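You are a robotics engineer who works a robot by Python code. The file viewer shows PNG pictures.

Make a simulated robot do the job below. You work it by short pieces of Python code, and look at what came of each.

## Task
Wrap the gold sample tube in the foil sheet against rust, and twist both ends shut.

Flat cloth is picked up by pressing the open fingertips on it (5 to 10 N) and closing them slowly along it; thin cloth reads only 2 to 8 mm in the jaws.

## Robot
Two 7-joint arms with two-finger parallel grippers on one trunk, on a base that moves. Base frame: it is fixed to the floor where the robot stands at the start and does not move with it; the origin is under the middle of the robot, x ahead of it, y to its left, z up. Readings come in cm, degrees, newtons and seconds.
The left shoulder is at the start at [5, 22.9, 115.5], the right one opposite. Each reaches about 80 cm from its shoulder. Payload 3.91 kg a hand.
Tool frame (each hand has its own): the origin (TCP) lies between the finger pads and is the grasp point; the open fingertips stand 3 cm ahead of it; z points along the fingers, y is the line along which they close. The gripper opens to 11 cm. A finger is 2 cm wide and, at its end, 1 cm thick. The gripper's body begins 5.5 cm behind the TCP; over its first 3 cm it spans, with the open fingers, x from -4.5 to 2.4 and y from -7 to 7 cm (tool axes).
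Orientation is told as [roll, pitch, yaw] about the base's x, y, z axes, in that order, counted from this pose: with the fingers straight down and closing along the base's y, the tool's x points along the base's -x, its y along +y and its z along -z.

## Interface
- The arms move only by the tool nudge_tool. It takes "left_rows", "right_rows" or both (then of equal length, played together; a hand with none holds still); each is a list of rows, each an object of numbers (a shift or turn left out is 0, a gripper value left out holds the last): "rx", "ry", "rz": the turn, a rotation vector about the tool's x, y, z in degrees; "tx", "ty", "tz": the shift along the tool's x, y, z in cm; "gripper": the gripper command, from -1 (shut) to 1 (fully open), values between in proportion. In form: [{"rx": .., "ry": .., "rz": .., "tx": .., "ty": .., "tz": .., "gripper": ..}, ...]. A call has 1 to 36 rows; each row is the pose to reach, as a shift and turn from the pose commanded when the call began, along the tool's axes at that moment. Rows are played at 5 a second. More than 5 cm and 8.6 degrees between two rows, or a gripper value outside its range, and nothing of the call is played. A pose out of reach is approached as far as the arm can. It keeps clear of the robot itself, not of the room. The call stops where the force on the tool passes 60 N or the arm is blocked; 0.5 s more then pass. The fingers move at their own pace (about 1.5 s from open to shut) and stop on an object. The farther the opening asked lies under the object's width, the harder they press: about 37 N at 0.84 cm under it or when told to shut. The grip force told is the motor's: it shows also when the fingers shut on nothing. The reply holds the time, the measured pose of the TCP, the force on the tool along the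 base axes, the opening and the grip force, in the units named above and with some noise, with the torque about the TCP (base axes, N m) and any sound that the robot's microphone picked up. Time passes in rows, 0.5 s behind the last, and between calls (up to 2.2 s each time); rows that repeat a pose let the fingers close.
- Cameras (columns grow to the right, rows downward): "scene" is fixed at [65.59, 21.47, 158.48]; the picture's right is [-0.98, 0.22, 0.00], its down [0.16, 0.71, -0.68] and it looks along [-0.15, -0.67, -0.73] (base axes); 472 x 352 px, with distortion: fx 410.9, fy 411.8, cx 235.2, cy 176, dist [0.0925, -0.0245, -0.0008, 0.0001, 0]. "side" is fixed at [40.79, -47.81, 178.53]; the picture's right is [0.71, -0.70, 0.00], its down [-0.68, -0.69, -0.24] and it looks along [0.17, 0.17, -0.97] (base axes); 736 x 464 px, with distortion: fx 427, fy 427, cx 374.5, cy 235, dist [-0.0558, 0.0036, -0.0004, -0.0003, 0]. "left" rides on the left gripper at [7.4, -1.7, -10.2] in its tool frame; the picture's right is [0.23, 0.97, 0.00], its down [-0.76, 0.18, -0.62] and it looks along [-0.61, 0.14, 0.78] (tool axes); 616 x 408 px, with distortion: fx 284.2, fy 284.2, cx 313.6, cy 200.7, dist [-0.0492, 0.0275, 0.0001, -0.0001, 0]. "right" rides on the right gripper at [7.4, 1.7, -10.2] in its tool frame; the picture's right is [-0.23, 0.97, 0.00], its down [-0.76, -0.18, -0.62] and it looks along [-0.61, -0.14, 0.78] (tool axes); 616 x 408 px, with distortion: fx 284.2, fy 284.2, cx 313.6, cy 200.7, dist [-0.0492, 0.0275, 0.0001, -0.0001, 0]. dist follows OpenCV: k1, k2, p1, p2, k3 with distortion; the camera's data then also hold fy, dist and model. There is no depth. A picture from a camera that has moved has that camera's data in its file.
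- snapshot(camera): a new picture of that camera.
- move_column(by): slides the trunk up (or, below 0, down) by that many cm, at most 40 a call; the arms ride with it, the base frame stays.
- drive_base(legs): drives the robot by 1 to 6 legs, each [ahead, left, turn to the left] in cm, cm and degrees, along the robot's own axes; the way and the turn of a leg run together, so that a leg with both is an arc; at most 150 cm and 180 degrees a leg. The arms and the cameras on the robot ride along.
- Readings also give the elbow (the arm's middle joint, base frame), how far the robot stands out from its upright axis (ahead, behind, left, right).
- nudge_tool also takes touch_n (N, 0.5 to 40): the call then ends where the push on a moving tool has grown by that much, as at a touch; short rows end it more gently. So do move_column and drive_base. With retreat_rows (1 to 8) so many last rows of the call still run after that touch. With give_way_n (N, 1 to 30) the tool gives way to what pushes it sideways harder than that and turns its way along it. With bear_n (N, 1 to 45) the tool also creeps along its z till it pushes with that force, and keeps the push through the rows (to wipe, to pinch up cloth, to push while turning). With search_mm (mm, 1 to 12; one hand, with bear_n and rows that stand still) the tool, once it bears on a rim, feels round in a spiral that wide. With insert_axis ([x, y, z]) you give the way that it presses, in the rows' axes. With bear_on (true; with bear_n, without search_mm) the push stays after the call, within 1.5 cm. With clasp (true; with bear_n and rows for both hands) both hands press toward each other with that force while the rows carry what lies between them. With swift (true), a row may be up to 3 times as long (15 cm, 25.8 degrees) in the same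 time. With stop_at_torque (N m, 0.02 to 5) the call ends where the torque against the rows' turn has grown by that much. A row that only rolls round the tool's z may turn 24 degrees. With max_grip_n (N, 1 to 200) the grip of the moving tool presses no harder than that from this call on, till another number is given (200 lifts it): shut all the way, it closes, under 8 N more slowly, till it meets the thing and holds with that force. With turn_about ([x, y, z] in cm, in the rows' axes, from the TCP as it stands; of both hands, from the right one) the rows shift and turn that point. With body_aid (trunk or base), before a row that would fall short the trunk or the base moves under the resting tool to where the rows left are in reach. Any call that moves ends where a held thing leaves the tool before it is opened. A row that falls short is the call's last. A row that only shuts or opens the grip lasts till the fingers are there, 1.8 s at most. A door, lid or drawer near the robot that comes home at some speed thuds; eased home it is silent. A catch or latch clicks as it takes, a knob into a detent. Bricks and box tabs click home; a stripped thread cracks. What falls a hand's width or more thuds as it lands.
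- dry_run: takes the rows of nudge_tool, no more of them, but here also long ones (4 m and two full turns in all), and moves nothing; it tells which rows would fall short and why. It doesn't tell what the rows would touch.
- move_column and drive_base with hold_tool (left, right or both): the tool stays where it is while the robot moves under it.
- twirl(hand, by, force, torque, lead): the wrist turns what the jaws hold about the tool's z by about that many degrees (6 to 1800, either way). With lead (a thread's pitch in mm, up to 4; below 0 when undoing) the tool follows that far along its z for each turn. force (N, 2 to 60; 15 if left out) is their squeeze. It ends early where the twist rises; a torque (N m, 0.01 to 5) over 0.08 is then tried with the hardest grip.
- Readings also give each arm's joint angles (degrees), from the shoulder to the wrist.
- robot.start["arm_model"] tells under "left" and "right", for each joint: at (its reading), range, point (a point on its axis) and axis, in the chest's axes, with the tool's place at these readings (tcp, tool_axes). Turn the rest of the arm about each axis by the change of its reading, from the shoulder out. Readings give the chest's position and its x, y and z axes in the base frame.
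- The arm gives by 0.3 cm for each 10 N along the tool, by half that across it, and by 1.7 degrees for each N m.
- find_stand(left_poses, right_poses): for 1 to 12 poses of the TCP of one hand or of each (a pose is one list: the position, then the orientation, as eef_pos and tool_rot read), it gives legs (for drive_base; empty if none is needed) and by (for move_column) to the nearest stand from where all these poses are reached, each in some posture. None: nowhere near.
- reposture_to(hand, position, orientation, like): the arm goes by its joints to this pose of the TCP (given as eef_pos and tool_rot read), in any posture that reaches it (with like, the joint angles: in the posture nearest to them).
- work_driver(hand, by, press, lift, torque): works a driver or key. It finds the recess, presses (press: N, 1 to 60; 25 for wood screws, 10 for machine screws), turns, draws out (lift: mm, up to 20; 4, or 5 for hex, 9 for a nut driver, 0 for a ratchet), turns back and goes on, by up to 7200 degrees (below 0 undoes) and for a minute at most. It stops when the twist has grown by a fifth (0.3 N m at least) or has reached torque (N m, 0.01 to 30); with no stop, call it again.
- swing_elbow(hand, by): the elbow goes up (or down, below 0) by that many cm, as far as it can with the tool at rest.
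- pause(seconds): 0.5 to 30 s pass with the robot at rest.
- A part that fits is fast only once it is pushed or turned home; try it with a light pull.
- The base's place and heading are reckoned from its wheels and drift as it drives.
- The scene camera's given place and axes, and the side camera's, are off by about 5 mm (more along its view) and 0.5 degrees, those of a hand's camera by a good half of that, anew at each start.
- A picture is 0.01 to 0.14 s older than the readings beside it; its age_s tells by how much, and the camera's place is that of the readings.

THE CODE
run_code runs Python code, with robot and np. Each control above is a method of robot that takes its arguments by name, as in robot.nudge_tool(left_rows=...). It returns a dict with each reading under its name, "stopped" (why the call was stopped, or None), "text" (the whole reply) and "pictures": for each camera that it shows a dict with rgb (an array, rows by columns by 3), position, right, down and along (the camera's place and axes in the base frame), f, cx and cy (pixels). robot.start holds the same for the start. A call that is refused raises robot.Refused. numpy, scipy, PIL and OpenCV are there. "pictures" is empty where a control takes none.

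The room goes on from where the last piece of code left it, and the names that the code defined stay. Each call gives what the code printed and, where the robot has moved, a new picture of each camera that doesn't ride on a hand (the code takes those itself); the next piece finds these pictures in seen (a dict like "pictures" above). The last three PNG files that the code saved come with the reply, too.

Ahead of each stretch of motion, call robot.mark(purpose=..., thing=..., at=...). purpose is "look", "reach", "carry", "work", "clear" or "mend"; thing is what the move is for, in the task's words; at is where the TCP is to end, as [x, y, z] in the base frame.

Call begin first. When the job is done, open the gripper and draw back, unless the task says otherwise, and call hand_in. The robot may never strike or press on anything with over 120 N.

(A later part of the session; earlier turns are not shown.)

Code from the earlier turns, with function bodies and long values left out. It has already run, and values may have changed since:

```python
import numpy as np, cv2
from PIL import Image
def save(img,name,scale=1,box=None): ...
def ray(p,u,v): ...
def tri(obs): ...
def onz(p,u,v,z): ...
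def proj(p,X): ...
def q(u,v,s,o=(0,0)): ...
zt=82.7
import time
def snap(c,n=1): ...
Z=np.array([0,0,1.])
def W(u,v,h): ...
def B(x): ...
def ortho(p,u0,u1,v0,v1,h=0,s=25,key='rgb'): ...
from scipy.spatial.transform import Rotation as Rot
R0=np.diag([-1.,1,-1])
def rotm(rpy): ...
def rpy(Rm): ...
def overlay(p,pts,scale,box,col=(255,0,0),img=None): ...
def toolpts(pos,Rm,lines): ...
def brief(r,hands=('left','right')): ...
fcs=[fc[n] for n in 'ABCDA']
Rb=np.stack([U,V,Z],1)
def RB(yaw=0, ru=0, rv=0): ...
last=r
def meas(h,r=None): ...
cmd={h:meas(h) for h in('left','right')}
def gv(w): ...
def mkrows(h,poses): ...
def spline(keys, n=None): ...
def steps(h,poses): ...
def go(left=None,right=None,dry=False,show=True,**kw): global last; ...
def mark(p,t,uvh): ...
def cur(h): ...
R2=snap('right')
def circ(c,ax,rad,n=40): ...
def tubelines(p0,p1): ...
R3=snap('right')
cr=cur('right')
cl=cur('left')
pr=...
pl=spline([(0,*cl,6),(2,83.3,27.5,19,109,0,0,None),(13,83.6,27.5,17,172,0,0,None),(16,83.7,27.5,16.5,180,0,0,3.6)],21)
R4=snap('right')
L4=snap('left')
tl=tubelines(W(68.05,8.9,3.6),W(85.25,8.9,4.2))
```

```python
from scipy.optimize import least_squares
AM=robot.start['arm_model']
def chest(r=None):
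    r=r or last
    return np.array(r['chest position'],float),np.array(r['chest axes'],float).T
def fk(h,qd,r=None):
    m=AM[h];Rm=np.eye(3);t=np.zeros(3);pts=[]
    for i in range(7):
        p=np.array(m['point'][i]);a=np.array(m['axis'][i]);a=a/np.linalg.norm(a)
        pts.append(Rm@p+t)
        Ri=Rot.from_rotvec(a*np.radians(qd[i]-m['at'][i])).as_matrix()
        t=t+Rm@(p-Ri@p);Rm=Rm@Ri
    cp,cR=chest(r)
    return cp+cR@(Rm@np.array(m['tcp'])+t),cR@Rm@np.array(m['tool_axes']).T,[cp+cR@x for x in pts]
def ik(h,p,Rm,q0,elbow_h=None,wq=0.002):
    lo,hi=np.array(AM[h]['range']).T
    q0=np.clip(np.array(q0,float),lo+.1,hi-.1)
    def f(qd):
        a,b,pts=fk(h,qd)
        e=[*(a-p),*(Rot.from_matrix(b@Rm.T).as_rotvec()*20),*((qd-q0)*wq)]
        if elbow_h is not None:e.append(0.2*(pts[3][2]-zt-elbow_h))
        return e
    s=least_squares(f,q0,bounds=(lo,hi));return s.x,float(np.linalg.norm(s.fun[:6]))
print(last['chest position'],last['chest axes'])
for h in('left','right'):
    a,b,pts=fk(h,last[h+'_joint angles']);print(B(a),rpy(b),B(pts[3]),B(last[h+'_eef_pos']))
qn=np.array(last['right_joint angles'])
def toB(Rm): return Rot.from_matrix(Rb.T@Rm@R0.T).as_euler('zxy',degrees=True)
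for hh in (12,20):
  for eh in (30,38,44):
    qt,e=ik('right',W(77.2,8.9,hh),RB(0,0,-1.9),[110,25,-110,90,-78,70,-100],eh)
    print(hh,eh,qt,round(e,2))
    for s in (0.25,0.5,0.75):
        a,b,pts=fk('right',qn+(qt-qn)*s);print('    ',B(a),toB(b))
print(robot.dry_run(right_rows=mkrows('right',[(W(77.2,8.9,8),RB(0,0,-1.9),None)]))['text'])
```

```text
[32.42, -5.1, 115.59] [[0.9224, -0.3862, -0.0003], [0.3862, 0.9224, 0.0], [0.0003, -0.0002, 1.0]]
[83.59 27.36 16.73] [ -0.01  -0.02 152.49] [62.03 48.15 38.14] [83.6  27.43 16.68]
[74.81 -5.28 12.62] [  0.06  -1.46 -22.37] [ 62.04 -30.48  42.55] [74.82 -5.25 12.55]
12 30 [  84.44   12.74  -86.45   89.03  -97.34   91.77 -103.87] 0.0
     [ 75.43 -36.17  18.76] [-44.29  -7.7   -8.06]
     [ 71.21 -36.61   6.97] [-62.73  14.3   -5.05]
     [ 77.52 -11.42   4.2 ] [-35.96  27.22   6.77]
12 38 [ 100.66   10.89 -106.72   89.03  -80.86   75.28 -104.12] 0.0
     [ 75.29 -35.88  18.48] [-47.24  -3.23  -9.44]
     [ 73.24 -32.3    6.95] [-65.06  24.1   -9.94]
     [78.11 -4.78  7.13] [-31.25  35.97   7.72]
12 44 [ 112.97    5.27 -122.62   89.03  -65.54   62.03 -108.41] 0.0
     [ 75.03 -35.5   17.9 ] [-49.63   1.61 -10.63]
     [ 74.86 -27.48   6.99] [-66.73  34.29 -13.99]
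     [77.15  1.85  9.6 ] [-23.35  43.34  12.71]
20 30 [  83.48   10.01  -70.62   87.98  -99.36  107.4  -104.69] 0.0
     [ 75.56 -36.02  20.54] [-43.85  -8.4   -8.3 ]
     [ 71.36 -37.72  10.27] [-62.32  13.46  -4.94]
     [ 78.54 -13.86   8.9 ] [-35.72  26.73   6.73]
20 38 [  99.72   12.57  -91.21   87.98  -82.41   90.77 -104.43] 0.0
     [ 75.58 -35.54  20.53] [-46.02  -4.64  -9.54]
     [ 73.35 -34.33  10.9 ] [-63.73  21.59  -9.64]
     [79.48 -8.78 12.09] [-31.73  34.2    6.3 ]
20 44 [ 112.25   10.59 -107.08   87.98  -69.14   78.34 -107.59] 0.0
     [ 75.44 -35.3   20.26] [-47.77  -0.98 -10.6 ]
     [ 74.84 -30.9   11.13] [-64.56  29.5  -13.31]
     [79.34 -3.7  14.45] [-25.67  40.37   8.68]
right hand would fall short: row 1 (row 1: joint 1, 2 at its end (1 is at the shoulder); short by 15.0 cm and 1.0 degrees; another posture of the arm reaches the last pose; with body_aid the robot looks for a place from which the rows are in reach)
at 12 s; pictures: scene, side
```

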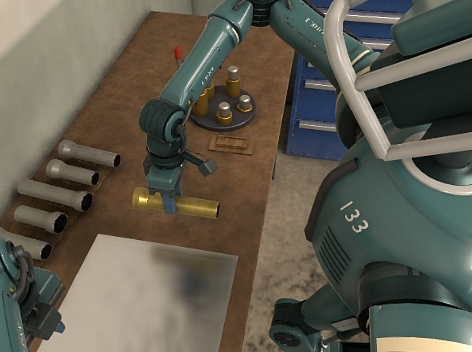

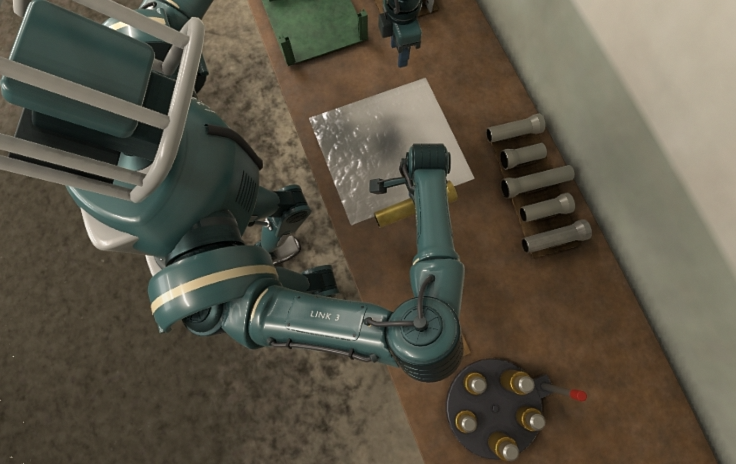

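```python
def pathstats(q0,q1,h='right'):
    a0=fk(h,q0)[0];a1=fk(h,q1)[0];out=[];dev=0;low=99;vmin=99;tilt=0
    for s in np.linspace(0,1,21):
        a,b,pts=fk(h,q0+(q1-q0)*s)
        d=a1-a0;t=np.clip((a-a0)@d/(d@d),0,1);dev=max(dev,np.linalg.norm(a-a0-t*d))
        ends=[a+b@np.array(x) for x in([9.2,0,2.1],[-8.1,0,2.1])]
        low=min(low,*[B(e)[2]-2.4 for e in ends]);vmin=min(vmin,B(a)[1]);tilt=max(tilt,np.degrees(np.arccos(-b[2,2])))
        out.append(B(a))
    out=np.array(out)
    return dict(dev=round(dev,1),low=round(low,1),vmin=round(vmin,1),minh=round(out[:,2].min(),1),tilt=round(tilt),len=round(np.linalg.norm(np.diff(out,axis=0),axis=1).sum(),1))
qt,e=ik('right',W(77.2,7,14),RB(0,0,-1.9),[110,25,-110,90,-78,70,-100],30);print(qt)
for uvh in [(74.8,-5.3,22),(70,-10,20),(66,-12,20),(62,-14,20),(66,-20,20),(60,-18,18),(68,-25,18)]:
    q0,e=ik('right',W(*uvh),RB(0,0,-1.5),qn)
    print(uvh,q0,round(e,2),B(fk('right',q0)[2][3]),pathstats(q0,qt))
    q1,e=ik('right',W(*uvh),RB(0,0,-1.5),q0,41)
    print('      elbow41',q1,round(e,2),pathstats(q1,qt))
```

```text
[  84.12   15.83  -82.49   91.83  -97.36   95.57 -104.67]
(74.8, -5.3, 22) [ -57.61  145.21   65.05  107.14  -67.47   77.51 -115.51] 0.0 [ 59.8  -31.09  46.36] {'dev': np.float64(34.2), 'low': np.float64(0.8), 'vmin': np.float64(-39.2), 'minh': np.float64(8.0), 'tilt': 29, 'len': np.float64(92.5)}
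      elbow41 [ -66.    142.72   75.55  107.2   -73.14   84.46 -112.99] 0.02 {'dev': np.float64(35.2), 'low': np.float64(0.3), 'vmin': np.float64(-40.1), 'minh': np.float64(7.5), 'tilt': 28, 'len': np.float64(94.5)}
(70, -10, 20) [ -54.66  133.59   61.15  121.03  -71.75   76.2  -113.28] 0.0 [ 56.02 -36.15  45.19] {'dev': np.float64(24.0), 'low': np.float64(1.6), 'vmin': np.float64(-33.9), 'minh': np.float64(8.6), 'tilt': 30, 'len': np.float64(73.5)}
      elbow41 [ -66.    130.47   74.52  121.04  -76.64   84.32 -110.95] 0.0 {'dev': np.float64(25.3), 'low': np.float64(0.8), 'vmin': np.float64(-35.0), 'minh': np.float64(7.9), 'tilt': 30, 'len': np.float64(76.3)}
(66, -12, 20) [ -51.62  126.32   60.41  130.1   -72.87   77.92 -110.81] 0.0 [ 53.11 -38.86  44.38] {'dev': np.float64(18.7), 'low': np.float64(2.8), 'vmin': np.float64(-30.2), 'minh': np.float64(9.6), 'tilt': 31, 'len': np.float64(62.8)}
      elbow41 [ -62.52  123.61   72.78  130.1   -76.16   84.66 -108.92] 0.0 {'dev': np.float64(19.8), 'low': np.float64(2.0), 'vmin': np.float64(-31.4), 'minh': np.float64(9.0), 'tilt': 31, 'len': np.float64(65.5)}
(62, -14, 20) [ -49.25  118.01   60.75  138.55  -73.67   81.35 -109.13] 0.0 [ 49.84 -41.48  42.65] {'dev': np.float64(14.4), 'low': np.float64(4.0), 'vmin': np.float64(-26.8), 'minh': np.float64(10.8), 'tilt': 32, 'len': np.float64(53.9)}
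      elbow41 [ -55.72  116.58   67.89  138.56  -74.93   84.6  -108.21] 0.0 {'dev': np.float64(14.9), 'low': np.float64(3.5), 'vmin': np.float64(-27.5), 'minh': np.float64(10.4), 'tilt': 32, 'len': np.float64(55.4)}
(66, -20, 20) [ -51.06  109.33   60.04  129.49  -77.34   87.11 -124.49] 0.0 [ 46.9  -43.61  39.59] {'dev': np.float64(11.4), 'low': np.float64(2.3), 'vmin': np.float64(-29.8), 'minh': np.float64(9.1), 'tilt': 32, 'len': np.float64(53.9)}
      elbow41 [ -44.33  110.89   52.3   129.49  -76.05   84.32 -125.15] 0.0 {'dev': np.float64(11.1), 'low': np.float64(2.7), 'vmin': np.float64(-29.2), 'minh': np.float64(9.4), 'tilt': 32, 'len': np.float64(52.3)}
(60, -18, 18) [ -52.16  104.89   60.68  143.04  -79.91   86.64 -114.53] 0.0 [ 45.24 -44.45  38.03] {'dev': np.float64(10.6), 'low': np.float64(3.4), 'vmin': np.float64(-25.4), 'minh': np.float64(10.1), 'tilt': 33, 'len': np.float64(47.5)}
      elbow41 [ -36.32  108.47   43.3   143.04  -78.07   80.84 -115.66] 0.0 {'dev': np.float64(10.0), 'low': np.float64(4.4), 'vmin': np.float64(-24.0), 'minh': np.float64(10.8), 'tilt': 31, 'len': np.float64(44.5)}
(68, -25, 18) [ -54.31  103.37   59.03  123.41  -82.42   87.96 -135.26] 0.0 [ 44.79 -44.71  37.2 ] {'dev': np.float64(10.6), 'low': np.float64(0.2), 'vmin': np.float64(-32.5), 'minh': np.float64(6.9), 'tilt': 33, 'len': np.float64(54.9)}
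      elbow41 [ -34.38  108.47   35.58  123.41  -78.44   80.45 -136.53] 0.0 {'dev': np.float64(9.7), 'low': np.float64(1.4), 'vmin': np.float64(-30.7), 'minh': np.float64(7.9), 'tilt': 30, 'len': np.float64(50.2)}
at 12 s; pictures: none, as the robot has not moved
```

```python
qt,e=ik('right',W(76.5,5,17),RB(0,0,-1.9),[110,25,-110,90,-78,70,-100],32);print(qt)
cr=cur('right')
pr=spline([(0,*cr,None),(8,64,-15,24,0,0,-1.7,None)])
q0,e=ik('right',pr[-1][0],pr[-1][1],qn);print(q0,pathstats(q0,qt))
d=go(right=pr,dry=True)
if 'every row is in reach' in d['text']:
    mark('mend','gold sample tube',(76.5,5,17))
    r=go(right=pr)
    q0=np.array(r['right_joint angles']);ps=pathstats(q0,qt);print(ps)
    if ps['low']>4 and ps['dev']<19:
        r=robot.reposture_to(hand='right',position=[float(x) for x in W(76.5,5,17)],orientation=[float(x) for x in rpy(RB(0,0,-1.9))],like=[float(x) for x in qt])
        last=r;cmd['right']=meas('right');brief(r)
```

```text
[  87.82   19.6   -81.74   95.8   -93.18   97.24 -104.09]
[ -46.23  117.86   64.41  132.23  -67.94   87.02 -114.66] {'dev': np.float64(13.9), 'low': np.float64(7.7), 'vmin': np.float64(-27.7), 'minh': np.float64(14.3), 'tilt': 32, 'len': np.float64(52.2)}
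{'right': (np.float64(2.32), np.float64(0.07))}
every row is in reach
stopped: None clock 13.9
right uvh [ 63.72 -15.13  23.73] rot [-0.1, -1.5, -22.8] F [0.3, 0.4, -2.5] T [0.01, 0.0, 0.03] w 3.54 g 21.6
   J [-38.9, 119.2, 56.1, 132.6, -66.1, 83.5, -116.3] elbow [ 48.59 -40.96  45.02]
  > right joints allow a turn about the tool's z of: [310.0, -60.0]
{'dev': np.float64(13.1), 'low': np.float64(7.9), 'vmin': np.float64(-26.6), 'minh': np.float64(14.5), 'tilt': 32, 'len': np.float64(50.3)}
Traceback (most recent call last):
  File "code17", line 12, in <module>
    r=robot.reposture_to(hand='right',position=[float(x) for x in W(76.5,5,17)],orientation=[float(x) for x in rpy(RB(0,0,-1.9))],like=[float(x) for x in qt])
Refused: it found no way there; nothing moved
at 14 s; pictures: scene, side
```

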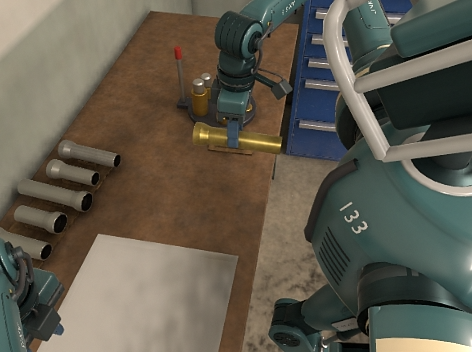

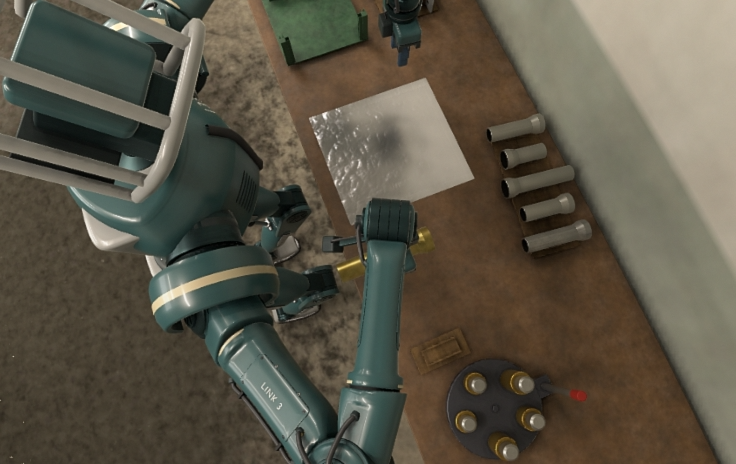

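```python
q0=np.array(last['right_joint angles'])
for uvh in [(76.5,5,17),(72,-3,18),(68,-10,18),(64,-15,20),(64,-20,20),(64,-25,20),(60,-18,20)]:
    for eh in (20,26,32,38):
        q1,e=ik('right',W(*uvh),RB(0,0,-1.9),[90,50,-90,110,-85,90,-110],eh)
        print(uvh,eh,q1.round(),round(e,2),{k:float(v) for k,v in pathstats(q0,q1).items()})
```

```text
(76.5, 5, 17) 20 [  70.   14.  -59.   97. -110.  115. -108.] 0.21 {'dev': 15.9, 'low': 5.6, 'vmin': -29.0, 'minh': 11.8, 'tilt': 24.0, 'len': 56.9}
(76.5, 5, 17) 26 [  76.   17.  -66.   96. -104.  110. -106.] 0.0 {'dev': 14.9, 'low': 6.5, 'vmin': -28.2, 'minh': 12.8, 'tilt': 27.0, 'len': 54.5}
(76.5, 5, 17) 32 [  88.   20.  -82.   96.  -93.   97. -104.] 0.0 {'dev': 13.0, 'low': 8.2, 'vmin': -26.5, 'minh': 14.7, 'tilt': 32.0, 'len': 49.8}
(76.5, 5, 17) 38 [ 101.   20.  -97.   96.  -82.   85. -105.] 0.0 {'dev': 11.3, 'low': 9.8, 'vmin': -25.1, 'minh': 16.4, 'tilt': 38.0, 'len': 46.3}
(72, -3, 18) 20 [  69.   31.  -58.  114. -101.  115. -104.] 0.26 {'dev': 12.7, 'low': 9.4, 'vmin': -26.9, 'minh': 15.0, 'tilt': 18.0, 'len': 41.5}
(72, -3, 18) 26 [  74.   33.  -63.  114.  -98.  111. -104.] 0.0 {'dev': 12.3, 'low': 9.8, 'vmin': -26.5, 'minh': 15.5, 'tilt': 20.0, 'len': 40.3}
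(72, -3, 18) 32 [  88.   37.  -79.  114.  -90.   99. -103.] 0.0 {'dev': 10.8, 'low': 11.0, 'vmin': -25.2, 'minh': 16.7, 'tilt': 24.0, 'len': 36.9}
(72, -3, 18) 38 [ 102.   37.  -96.  114.  -82.   87. -104.] 0.0 {'dev': 9.6, 'low': 12.2, 'vmin': -24.1, 'minh': 17.9, 'tilt': 30.0, 'len': 34.4}
(68, -10, 18) 20 [  64.   46.  -51.  127.  -96.  115. -107.] 0.25 {'dev': 11.6, 'low': 11.5, 'vmin': -25.9, 'minh': 16.5, 'tilt': 12.0, 'len': 31.2}
(68, -10, 18) 26 [  70.   48.  -58.  126.  -93.  111. -106.] 0.0 {'dev': 11.1, 'low': 11.8, 'vmin': -25.6, 'minh': 16.9, 'tilt': 13.0, 'len': 30.3}
(68, -10, 18) 32 [  87.   52.  -77.  126.  -87.   99. -106.] 0.0 {'dev': 10.1, 'low': 12.5, 'vmin': -24.6, 'minh': 17.5, 'tilt': 17.0, 'len': 27.8}
(68, -10, 18) 38 [ 106.   53.  -99.  126.  -82.   87. -107.] 0.0 {'dev': 9.1, 'low': 13.1, 'vmin': -23.7, 'minh': 17.9, 'tilt': 22.0, 'len': 26.2}
(64, -15, 20) 20 [  60.   58.  -42.  135.  -87.  115. -109.] 0.35 {'dev': 10.4, 'low': 14.4, 'vmin': -25.0, 'minh': 19.1, 'tilt': 7.0, 'len': 23.1}
(64, -15, 20) 26 [  63.   58.  -45.  135.  -86.  115. -108.] 0.0 {'dev': 10.3, 'low': 14.5, 'vmin': -25.0, 'minh': 19.2, 'tilt': 8.0, 'len': 23.0}
(64, -15, 20) 32 [  85.   65.  -69.  135.  -82.  102. -110.] 0.0 {'dev': 9.7, 'low': 14.9, 'vmin': -24.4, 'minh': 19.5, 'tilt': 11.0, 'len': 21.5}
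(64, -15, 20) 38 [ 113.   66. -101.  135.  -78.   90. -112.] 0.0 {'dev': 9.1, 'low': 15.1, 'vmin': -23.9, 'minh': 19.7, 'tilt': 16.0, 'len': 20.6}
(64, -20, 20) 20 [  49.   66.  -29.  134.  -88.  115. -120.] 0.34 {'dev': 6.9, 'low': 14.9, 'vmin': -26.0, 'minh': 19.6, 'tilt': 4.0, 'len': 20.0}
(64, -20, 20) 26 [  53.   67.  -33.  134.  -87.  114. -120.] 0.0 {'dev': 6.8, 'low': 15.1, 'vmin': -26.0, 'minh': 19.8, 'tilt': 4.0, 'len': 20.0}
(64, -20, 20) 32 [  81.   75.  -66.  134.  -82.  102. -121.] 0.0 {'dev': 6.7, 'low': 15.1, 'vmin': -25.8, 'minh': 19.8, 'tilt': 6.0, 'len': 19.3}
(64, -20, 20) 38 [ 128.   75. -116.  134.  -78.   90. -123.] 0.0 {'dev': 6.4, 'low': 14.9, 'vmin': -25.4, 'minh': 19.6, 'tilt': 14.0, 'len': 20.1}
(64, -25, 20) 20 [  32.   72.  -11.  131.  -89.  115. -132.] 0.33 {'dev': 4.2, 'low': 14.9, 'vmin': -27.6, 'minh': 19.8, 'tilt': 5.0, 'len': 18.1}
(64, -25, 20) 26 [  35.   73.  -15.  131.  -88.  114. -132.] 0.0 {'dev': 4.1, 'low': 15.2, 'vmin': -27.6, 'minh': 20.0, 'tilt': 5.0, 'len': 18.0}
(64, -25, 20) 32 [  71.   84.  -56.  131.  -83.  101. -133.] 0.0 {'dev': 4.4, 'low': 15.2, 'vmin': -27.7, 'minh': 20.0, 'tilt': 6.0, 'len': 18.4}
(64, -25, 20) 38 [ 157.   81. -147.  131.  -78.   90. -134.] 0.03 {'dev': 4.7, 'low': 14.6, 'vmin': -27.5, 'minh': 19.3, 'tilt': 14.0, 'len': 22.6}
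(60, -18, 20) 20 [  48.   66.  -27.  143.  -83.  115. -111.] 0.34 {'dev': 6.7, 'low': 15.0, 'vmin': -24.3, 'minh': 19.7, 'tilt': 3.0, 'len': 18.6}
(60, -18, 20) 26 [  52.   67.  -31.  142.  -82.  114. -111.] 0.0 {'dev': 6.7, 'low': 15.2, 'vmin': -24.3, 'minh': 19.8, 'tilt': 3.0, 'len': 18.6}
(60, -18, 20) 32 [  80.   76.  -63.  142.  -79.  102. -113.] 0.0 {'dev': 6.8, 'low': 15.2, 'vmin': -24.2, 'minh': 19.9, 'tilt': 6.0, 'len': 18.2}
(60, -18, 20) 38 [ 130.   76. -116.  142.  -76.   90. -116.] 0.0 {'dev': 7.1, 'low': 15.1, 'vmin': -24.2, 'minh': 19.8, 'tilt': 13.0, 'len': 19.3}
at 14 s; pictures: none, as the robot has not moved
```

```python
for uvh,eh in [((72,-3,18),30),((68,-10,18),30),((64,-15,20),28),((64,-20,20),28)]:
    q1,e=ik('right',W(*uvh),RB(0,0,-1.9),[90,50,-90,110,-85,90,-110],eh)
    mark('mend','gold sample tube',uvh)
    try:
        r=robot.reposture_to(hand='right',position=[float(x) for x in W(*uvh)],orientation=[float(x) for x in rpy(RB(0,0,-1.9))],like=[float(x) for x in q1])
        last=r;cmd['right']=meas('right');brief(r);break
    except robot.Refused as ex: print(uvh,ex)
```

```text
(72, -3, 18) it found no way there; nothing moved
(68, -10, 18) it found no way there; nothing moved
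(64, -15, 20) it found no way there; nothing moved
(64, -20, 20) it found no way there; nothing moved
at 14 s; pictures: scene, side
```

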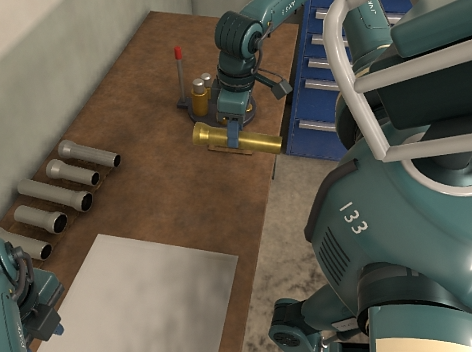

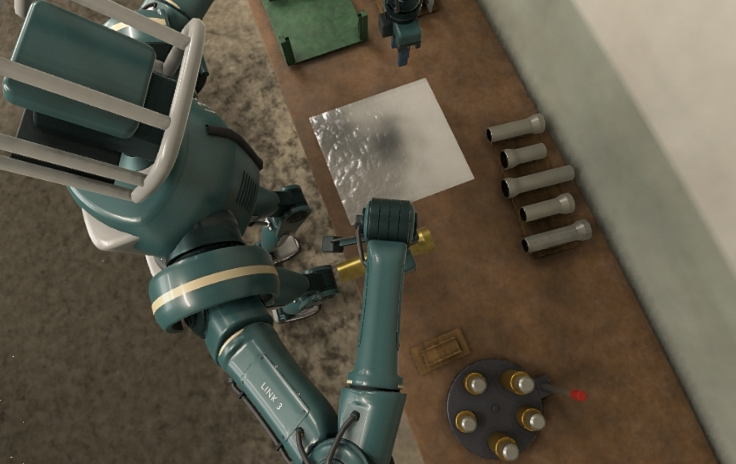

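```python
cr=cur('right')
t=time.time()
for via in [(62,-24,14),(60,-28,14),(58,-26,10),(57,-30,12),(56,-24,8),(60,-22,8),(56,-32,18)]:
    pr=spline([(0,*cr,None),(7,*via,0,0,-1.7,None),(20,75,2,12,0,0,-1.9,None),(24,77.2,8.9,6,0,0,-1.9,None)])
    try: print(via,robot.dry_run(right_rows=mkrows('right',pr))['text'][:230])
    except robot.Refused as ex: print(via,ex)
print(time.time()-t)
print(last['text'])
```

```text
(62, -24, 14) right hand would fall short: row 18, 19, 20, 21, 22, 23, 24 (row 18: joint 1, 2 at its end (1 is at the shoulder); short by 1.9 cm and 0.0 degrees; another posture of the arm reaches the last pose; with body_aid the robot looks fo
(60, -28, 14) every row is in reach
(58, -26, 10) every row is in reach
(57, -30, 12) every row is in reach
(56, -24, 8) right hand would fall short: row 3, 4, 5, 6, 7, 8, 9, 10, 18, 19, 20, 21, 22, 23, 24 (row 3: joint 4 at its end (1 is at the shoulder); short by 2.1 cm and 0.0 degrees; another posture of the arm reaches the last pose; with body_a
(60, -22, 8) right hand would fall short: row 18, 19, 20, 21, 22, 23, 24 (row 18: joint 1, 2 at its end (1 is at the shoulder); short by 2.5 cm and 0.0 degrees; another posture of the arm reaches the last pose; with body_aid the robot looks fo
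(56, -32, 18) every row is in reach
3.630157709121704
clock: 13.9
left_eef_pos: [87.71, -7.09, 99.4]
left_tool_rot: [0.0, 0.0, 152.4]
left_ft_force: [-0.8, -0.8, 0.2]
left_torque: [0.0, 0.02, 0.0]
left_gripper_width: 3.94
left_grip_force: 0.1
left_joint angles: [103.0, 37.4, -103.7, 87.0, -79.4, 84.9, 42.9]
left_elbow: [75.67, 20.2, 120.85]
right_eef_pos: [52.81, -38.73, 106.43]
right_tool_rot: [-0.1, -1.5, -22.8]
right_ft_force: [0.3, 0.4, -2.5]
right_torque: [0.01, 0.0, 0.03]
right_gripper_width: 3.54
right_grip_force: 21.6
right_joint angles: [-38.9, 119.2, 56.1, 132.6, -66.1, 83.5, -116.3]
right_elbow: [28.82, -56.64, 127.72]
right joints allow a turn about the tool's z of: [310.0, -60.0]
trunk travel left (down, up): [-37.5, 12.8]
robot x, y, heading: [32.36, -4.73, -22.3]
stands out: [62.0, 29.5, 47.1, 55.8]
chest position: [32.58, -4.8, 115.39]
chest axes: [[0.9225, -0.3861, -0.0004], [0.3861, 0.9225, -0.0001], [0.0004, -0.0001, 1.0]]
at 14 s; pictures: scene, side
```

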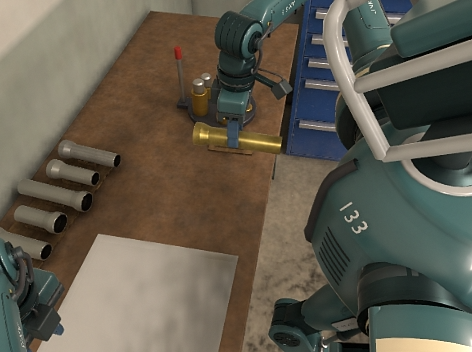

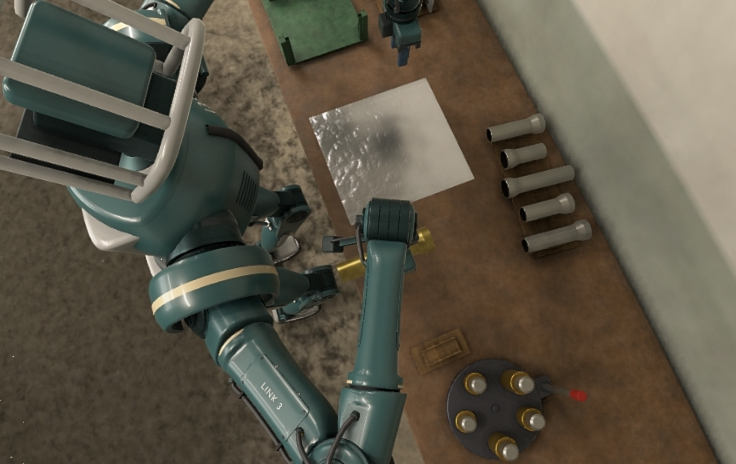

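```python
pr=spline([(0,*cr,None),(8,58,-30,14.5,0,0,-1.7,None),(23,75,2,11.5,0,0,-1.9,None),(28,77.2,8.9,6,0,0,-1.9,None)])
d=go(right=pr,dry=True)
if 'every row is in reach' in d['text']:
    mark('mend','gold sample tube',(77.2,8.9,6))
    r=go(right=pr);brief(r,['left'])
    R4=snap('right');L4=snap('left')
    tl=tubelines(W(68.05,8.9,3.6),W(85.25,8.9,4.2))
    Image.fromarray(overlay(R4,tl+[fcs],2,(0,0,616,408))).save('r.png')
    Image.fromarray(overlay(L4,tl+[fcs],2,(0,0,616,408))).save('l.png')
```

```text
{'right': (np.float64(3.75), np.float64(0.02))}
every row is in reach
stopped: None clock 20.8
right uvh [77.03  8.95  5.73] rot [0.4, -2.1, -22.9] F [0.7, 0.9, -3.1] T [0.0, 0.05, 0.02] w 3.54 g 22.1
   J [71.2, 12.0, -80.6, 87.9, -110.5, 93.5, -106.3] elbow [ 66.05 -19.28  23.23]
  > right joints allow a turn about the tool's z of: [290.0, -70.0]
stopped: None clock 20.8
left uvh [83.61 27.47 16.78] rot [-0.1, 0.0, 152.4] F [-0.2, 0.2, -0.2] T [-0.02, -0.02, 0.03] w 3.94 g 0.0
   J [102.9, 37.3, -103.7, 86.9, -79.5, 84.8, 43.0] elbow [61.85 48.05 38.15]
  > right joints allow a turn about the tool's z of: [290.0, -70.0]
at 21 s; pictures: scene, side, r.png, l.png
```

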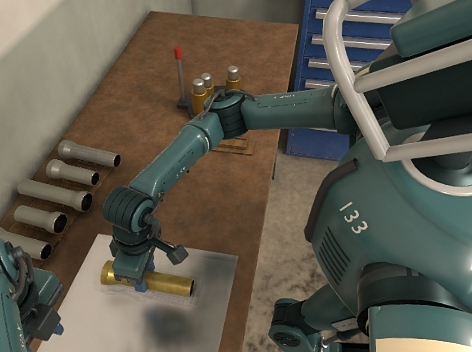

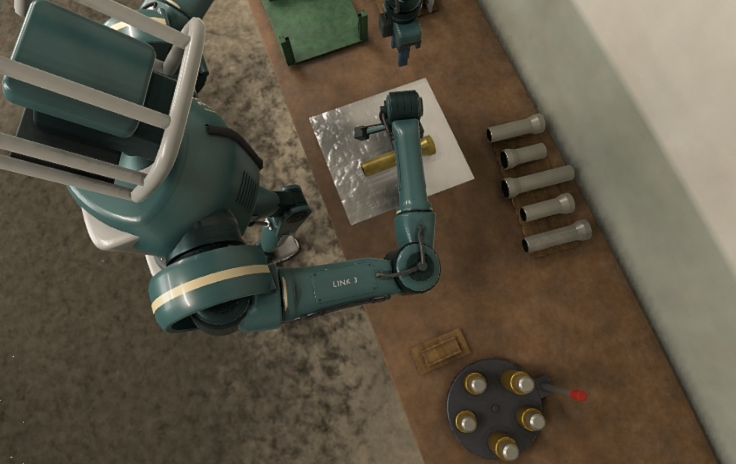

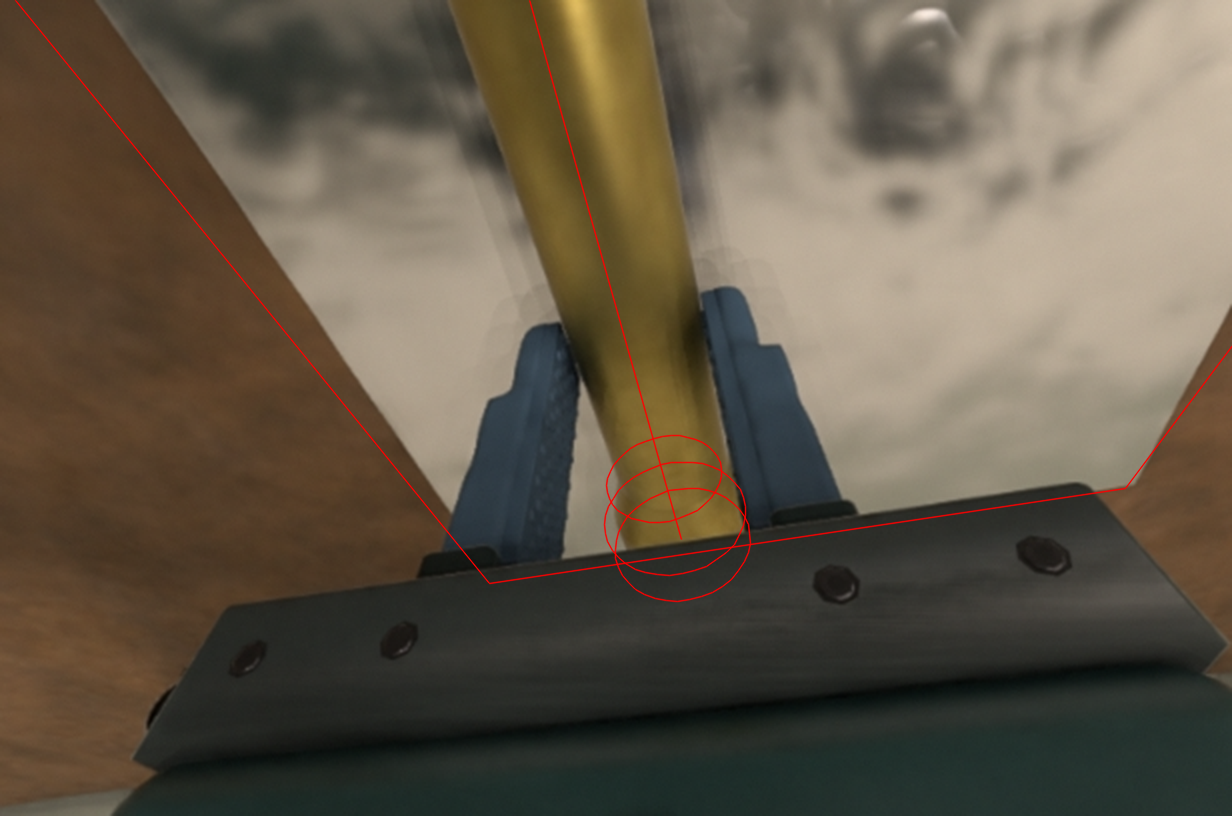

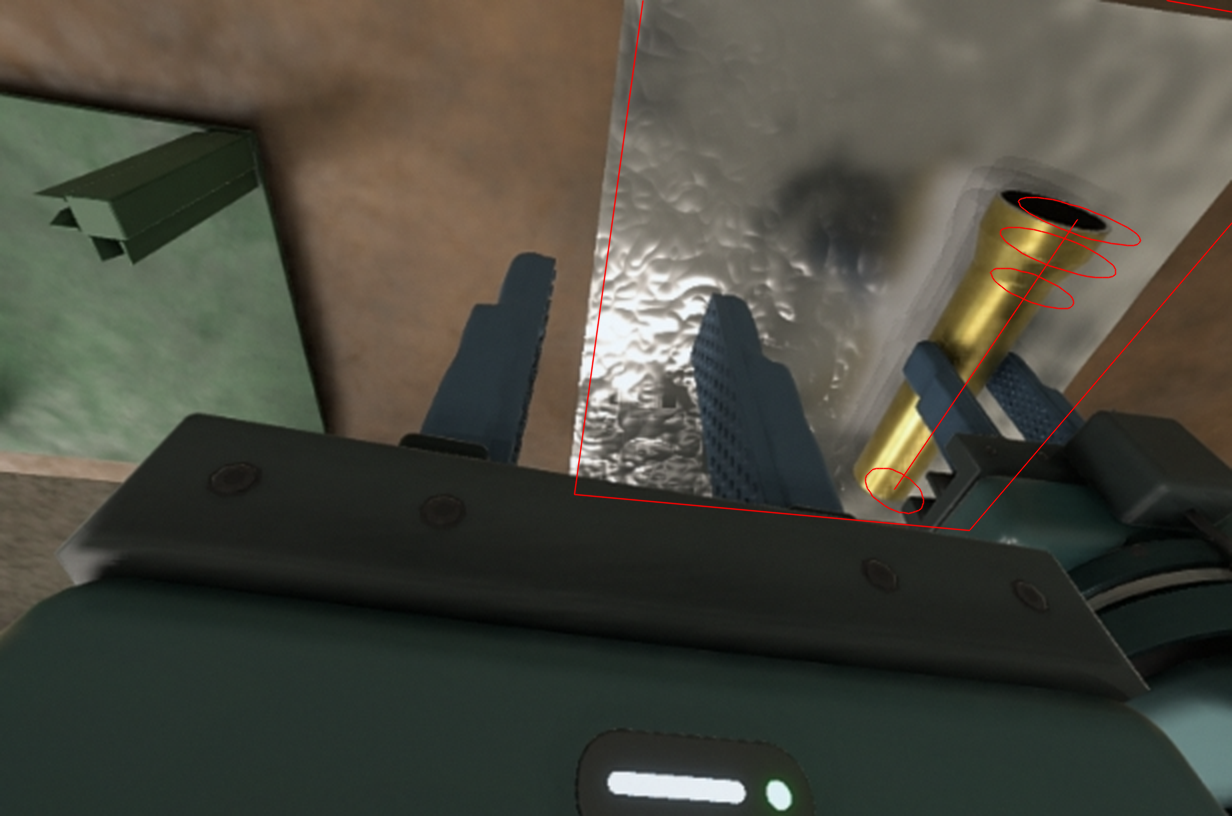

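```python
for z in (82.7,82.2,81.8):
    print(z,[B(onz(R4,*q(*uv,2),z))[:2] for uv in [(98,0),(452,513),(1232,308),(1130,483)]],[B(onz(L4,*q(*uv,2),z))[:2] for uv in [(624,0),(569,473),(1232,181),(1062,388),(1100,0)]])
cr=cur('right')
pr=[(W(77.2,8.9,h),RB(0,0,-1.7),None) for h in np.arange(5.6,2.7,-0.3)]
mark('carry','gold sample tube',(77.2,8.9,3.8))
r=go(right=pr,touch_n=3.0)
```

```text
82.7 [array([67.69, -1.18]), array([86.72, -1.18]), array([83.15, 28.22]), array([92.1 , 27.98])] [array([89.6 , 28.61]), array([62.9 , 28.56]), array([86.89, -0.69]), array([74.51, -0.48]), array([92.34, 10.05])]
82.2 [array([67.65, -1.55]), array([87.27, -1.55]), array([83.59, 28.77]), array([92.82, 28.52])] [array([89.57, 28.61]), array([62.38, 28.56]), array([86.82, -1.23]), array([74.21, -1.02]), array([92.36,  9.7 ])]
81.8 [array([67.61, -1.85]), array([87.72, -1.85]), array([83.95, 29.22]), array([93.4 , 28.96])] [array([89.55, 28.61]), array([61.97, 28.56]), array([86.76, -1.67]), array([73.97, -1.45]), array([92.39,  9.43])]
stopped: stopped in row 7 (right hand): the force on the tool changed by as much as was asked; the commanded pose now lies on the row's line, as far along as the tool got clock 22.7
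right uvh [76.89  8.98  4.5 ] rot [0.2, -1.7, -22.9] F [0.4, 0.2, -2.7] T [-0.01, -0.04, -0.01] w 3.54 g 21.5
   J [70.2, 12.0, -81.5, 86.8, -111.1, 92.2, -107.1] elbow [ 66.03 -19.37  22.88]
  > right joints allow a turn about the tool's z of: [290.0, -60.0]
  > stopped in row 7 (right hand): the force on the tool changed by as much as was asked; the commanded pose now lies on the row's line, as far along as the tool got
at 23 s; pictures: scene, side
```

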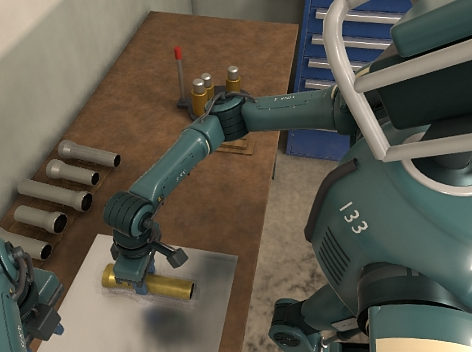

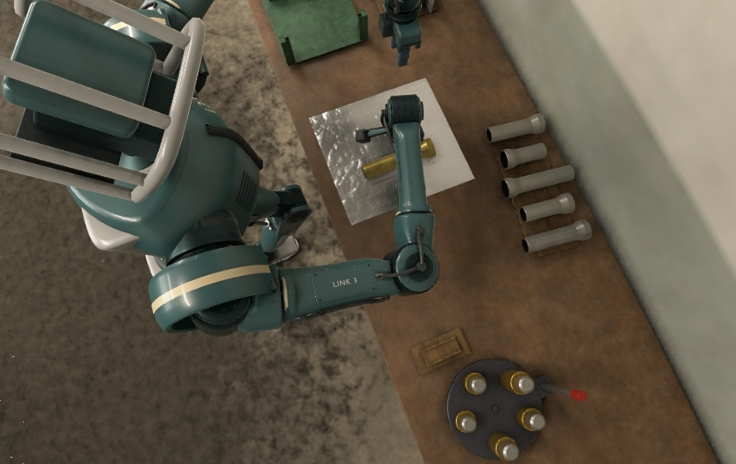

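```python
D5=snap('side',3);S5=snap('scene',3);L5=snap('left',2);R5=snap('right',2)
def grid(img,u0,u1,v0,v1,s,step=5):
    img=img.copy()
    for u in np.arange(np.ceil(u0/step)*step,u1,step):
        y=int((u1-u)*s);cv2.line(img,(0,y),(12,y),(255,0,0),1);cv2.putText(img,'%g'%u,(14,y+4),0,0.45,(255,0,0),1)
    for v in np.arange(np.ceil(v0/step)*step,v1,step):
        x=int((v1-v)*s);cv2.line(img,(x,0),(x,12),(255,0,0),1);cv2.putText(img,'%g'%v,(x-8,26),0,0.45,(255,0,0),1)
    return img
def orth(p,h=0,box=(58,95,-5,31),s=20): return grid(ortho(p,*box,h,s),*box,s)
Image.fromarray(np.hstack([orth(D5,2),orth(S5,2)])).save('o.png')
save(L5['rgb'],'l.png',2)
rr=robot.snapshot(camera='right');print(rr['text'])
```

```text
taken
at 23 s; pictures: o.png, l.png
```

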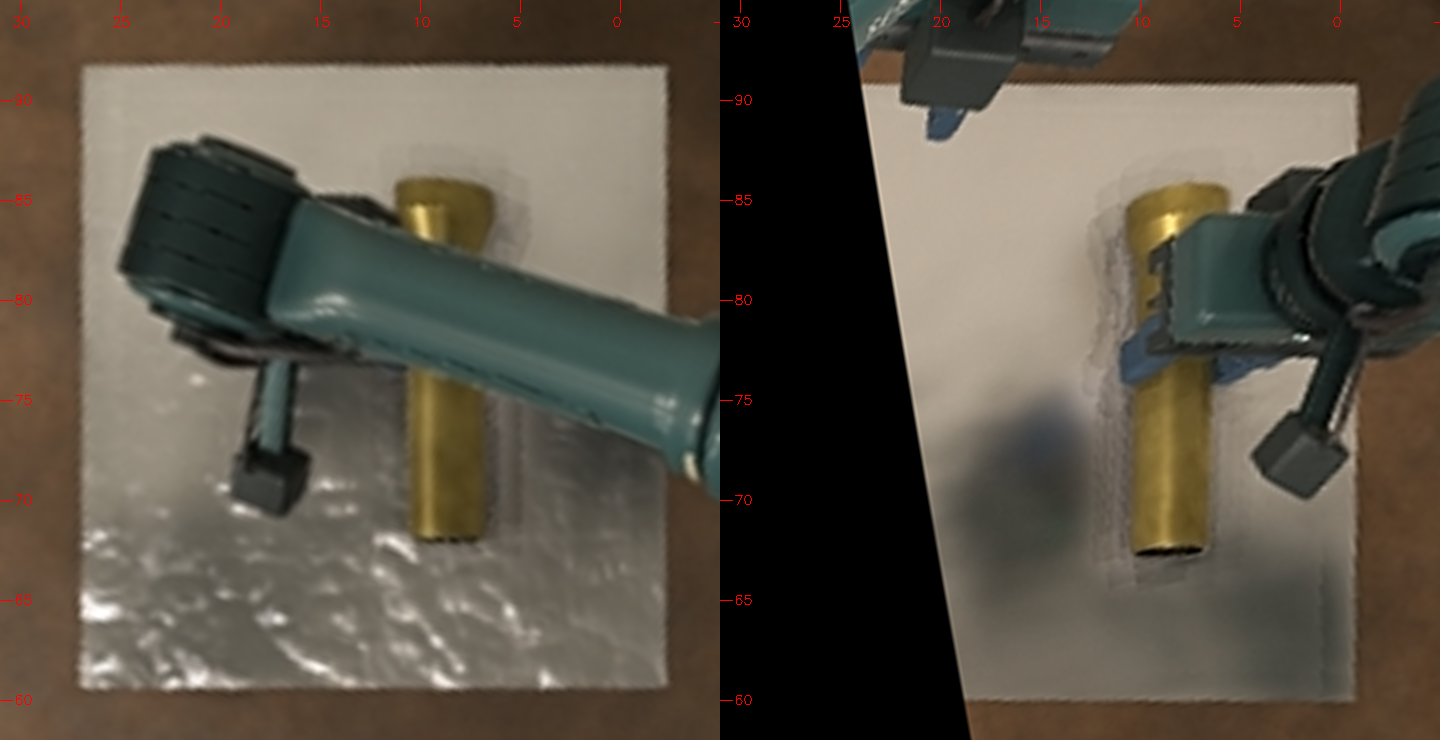

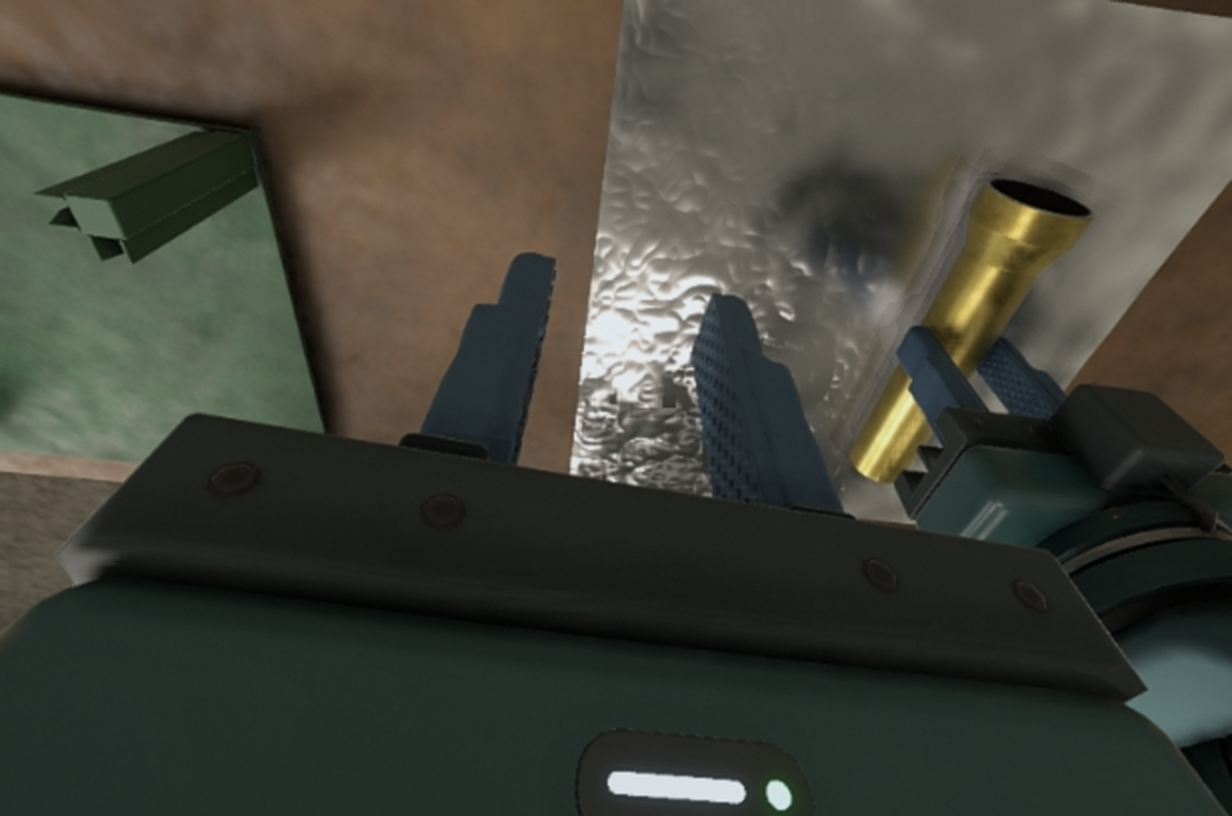

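```python
p0,Rm=cmd['right']
pr=[(p0-Z*d,Rm,None) for d in (0.15,0.3,0.3,0.3)]
mark('carry','gold sample tube',(77,8.9,4.2))
r=go(right=pr)
```

```text
stopped: None clock 23.6
right uvh [76.87  8.98  4.48] rot [0.3, -1.7, -23.0] F [-0.3, -0.4, 5.6] T [-0.05, 0.01, -0.02] w 3.54 g 22.3
   J [70.2, 12.0, -81.5, 86.7, -111.2, 92.1, -107.1] elbow [ 66.03 -19.37  22.88]
  > right joints allow a turn about the tool's z of: [290.0, -60.0]
at 24 s; pictures: scene, side
```

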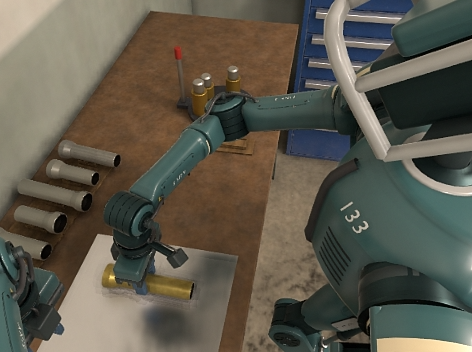

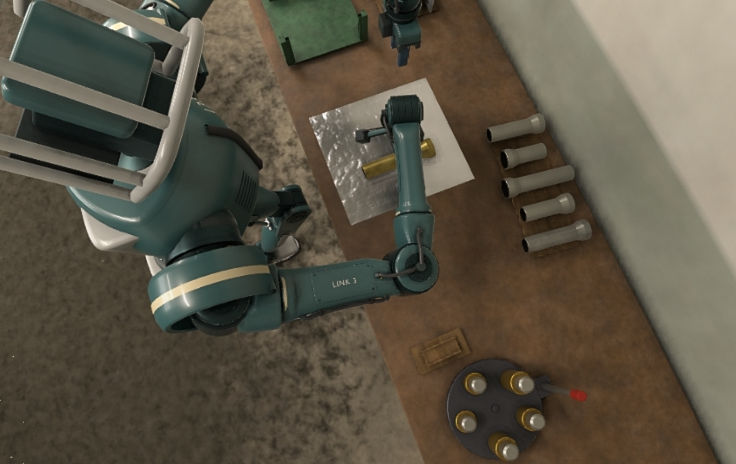

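```python
p0,Rm=cmd['right']
pr=[(p0+Z*0.2,Rm,gv(3.6)),(p0+Z*0.22,Rm,gv(4.0)),(p0+Z*0.25,Rm,gv(4.5)),(p0+Z*0.3,Rm,gv(5.0))]
mark('clear','gold sample tube',(76.9,9,4.5))
r=go(right=pr)
R6=snap('right');L6=snap('left')
save(R6['rgb'],'r.png',2);save(L6['rgb'],'l.png',2)
```

```text
stopped: None clock 24.8
right uvh [76.96  8.93  4.51] rot [0.2, -1.7, -23.0] F [-0.3, -0.9, -0.9] T [-0.01, -0.01, 0.02] w 5.01 g 0.1
   J [70.2, 12.1, -81.6, 87.0, -111.1, 92.1, -106.9] elbow [ 66.03 -19.37  22.88]
  > right joints allow a turn about the tool's z of: [290.0, -60.0]
at 25 s; pictures: scene, side, r.png, l.png
```

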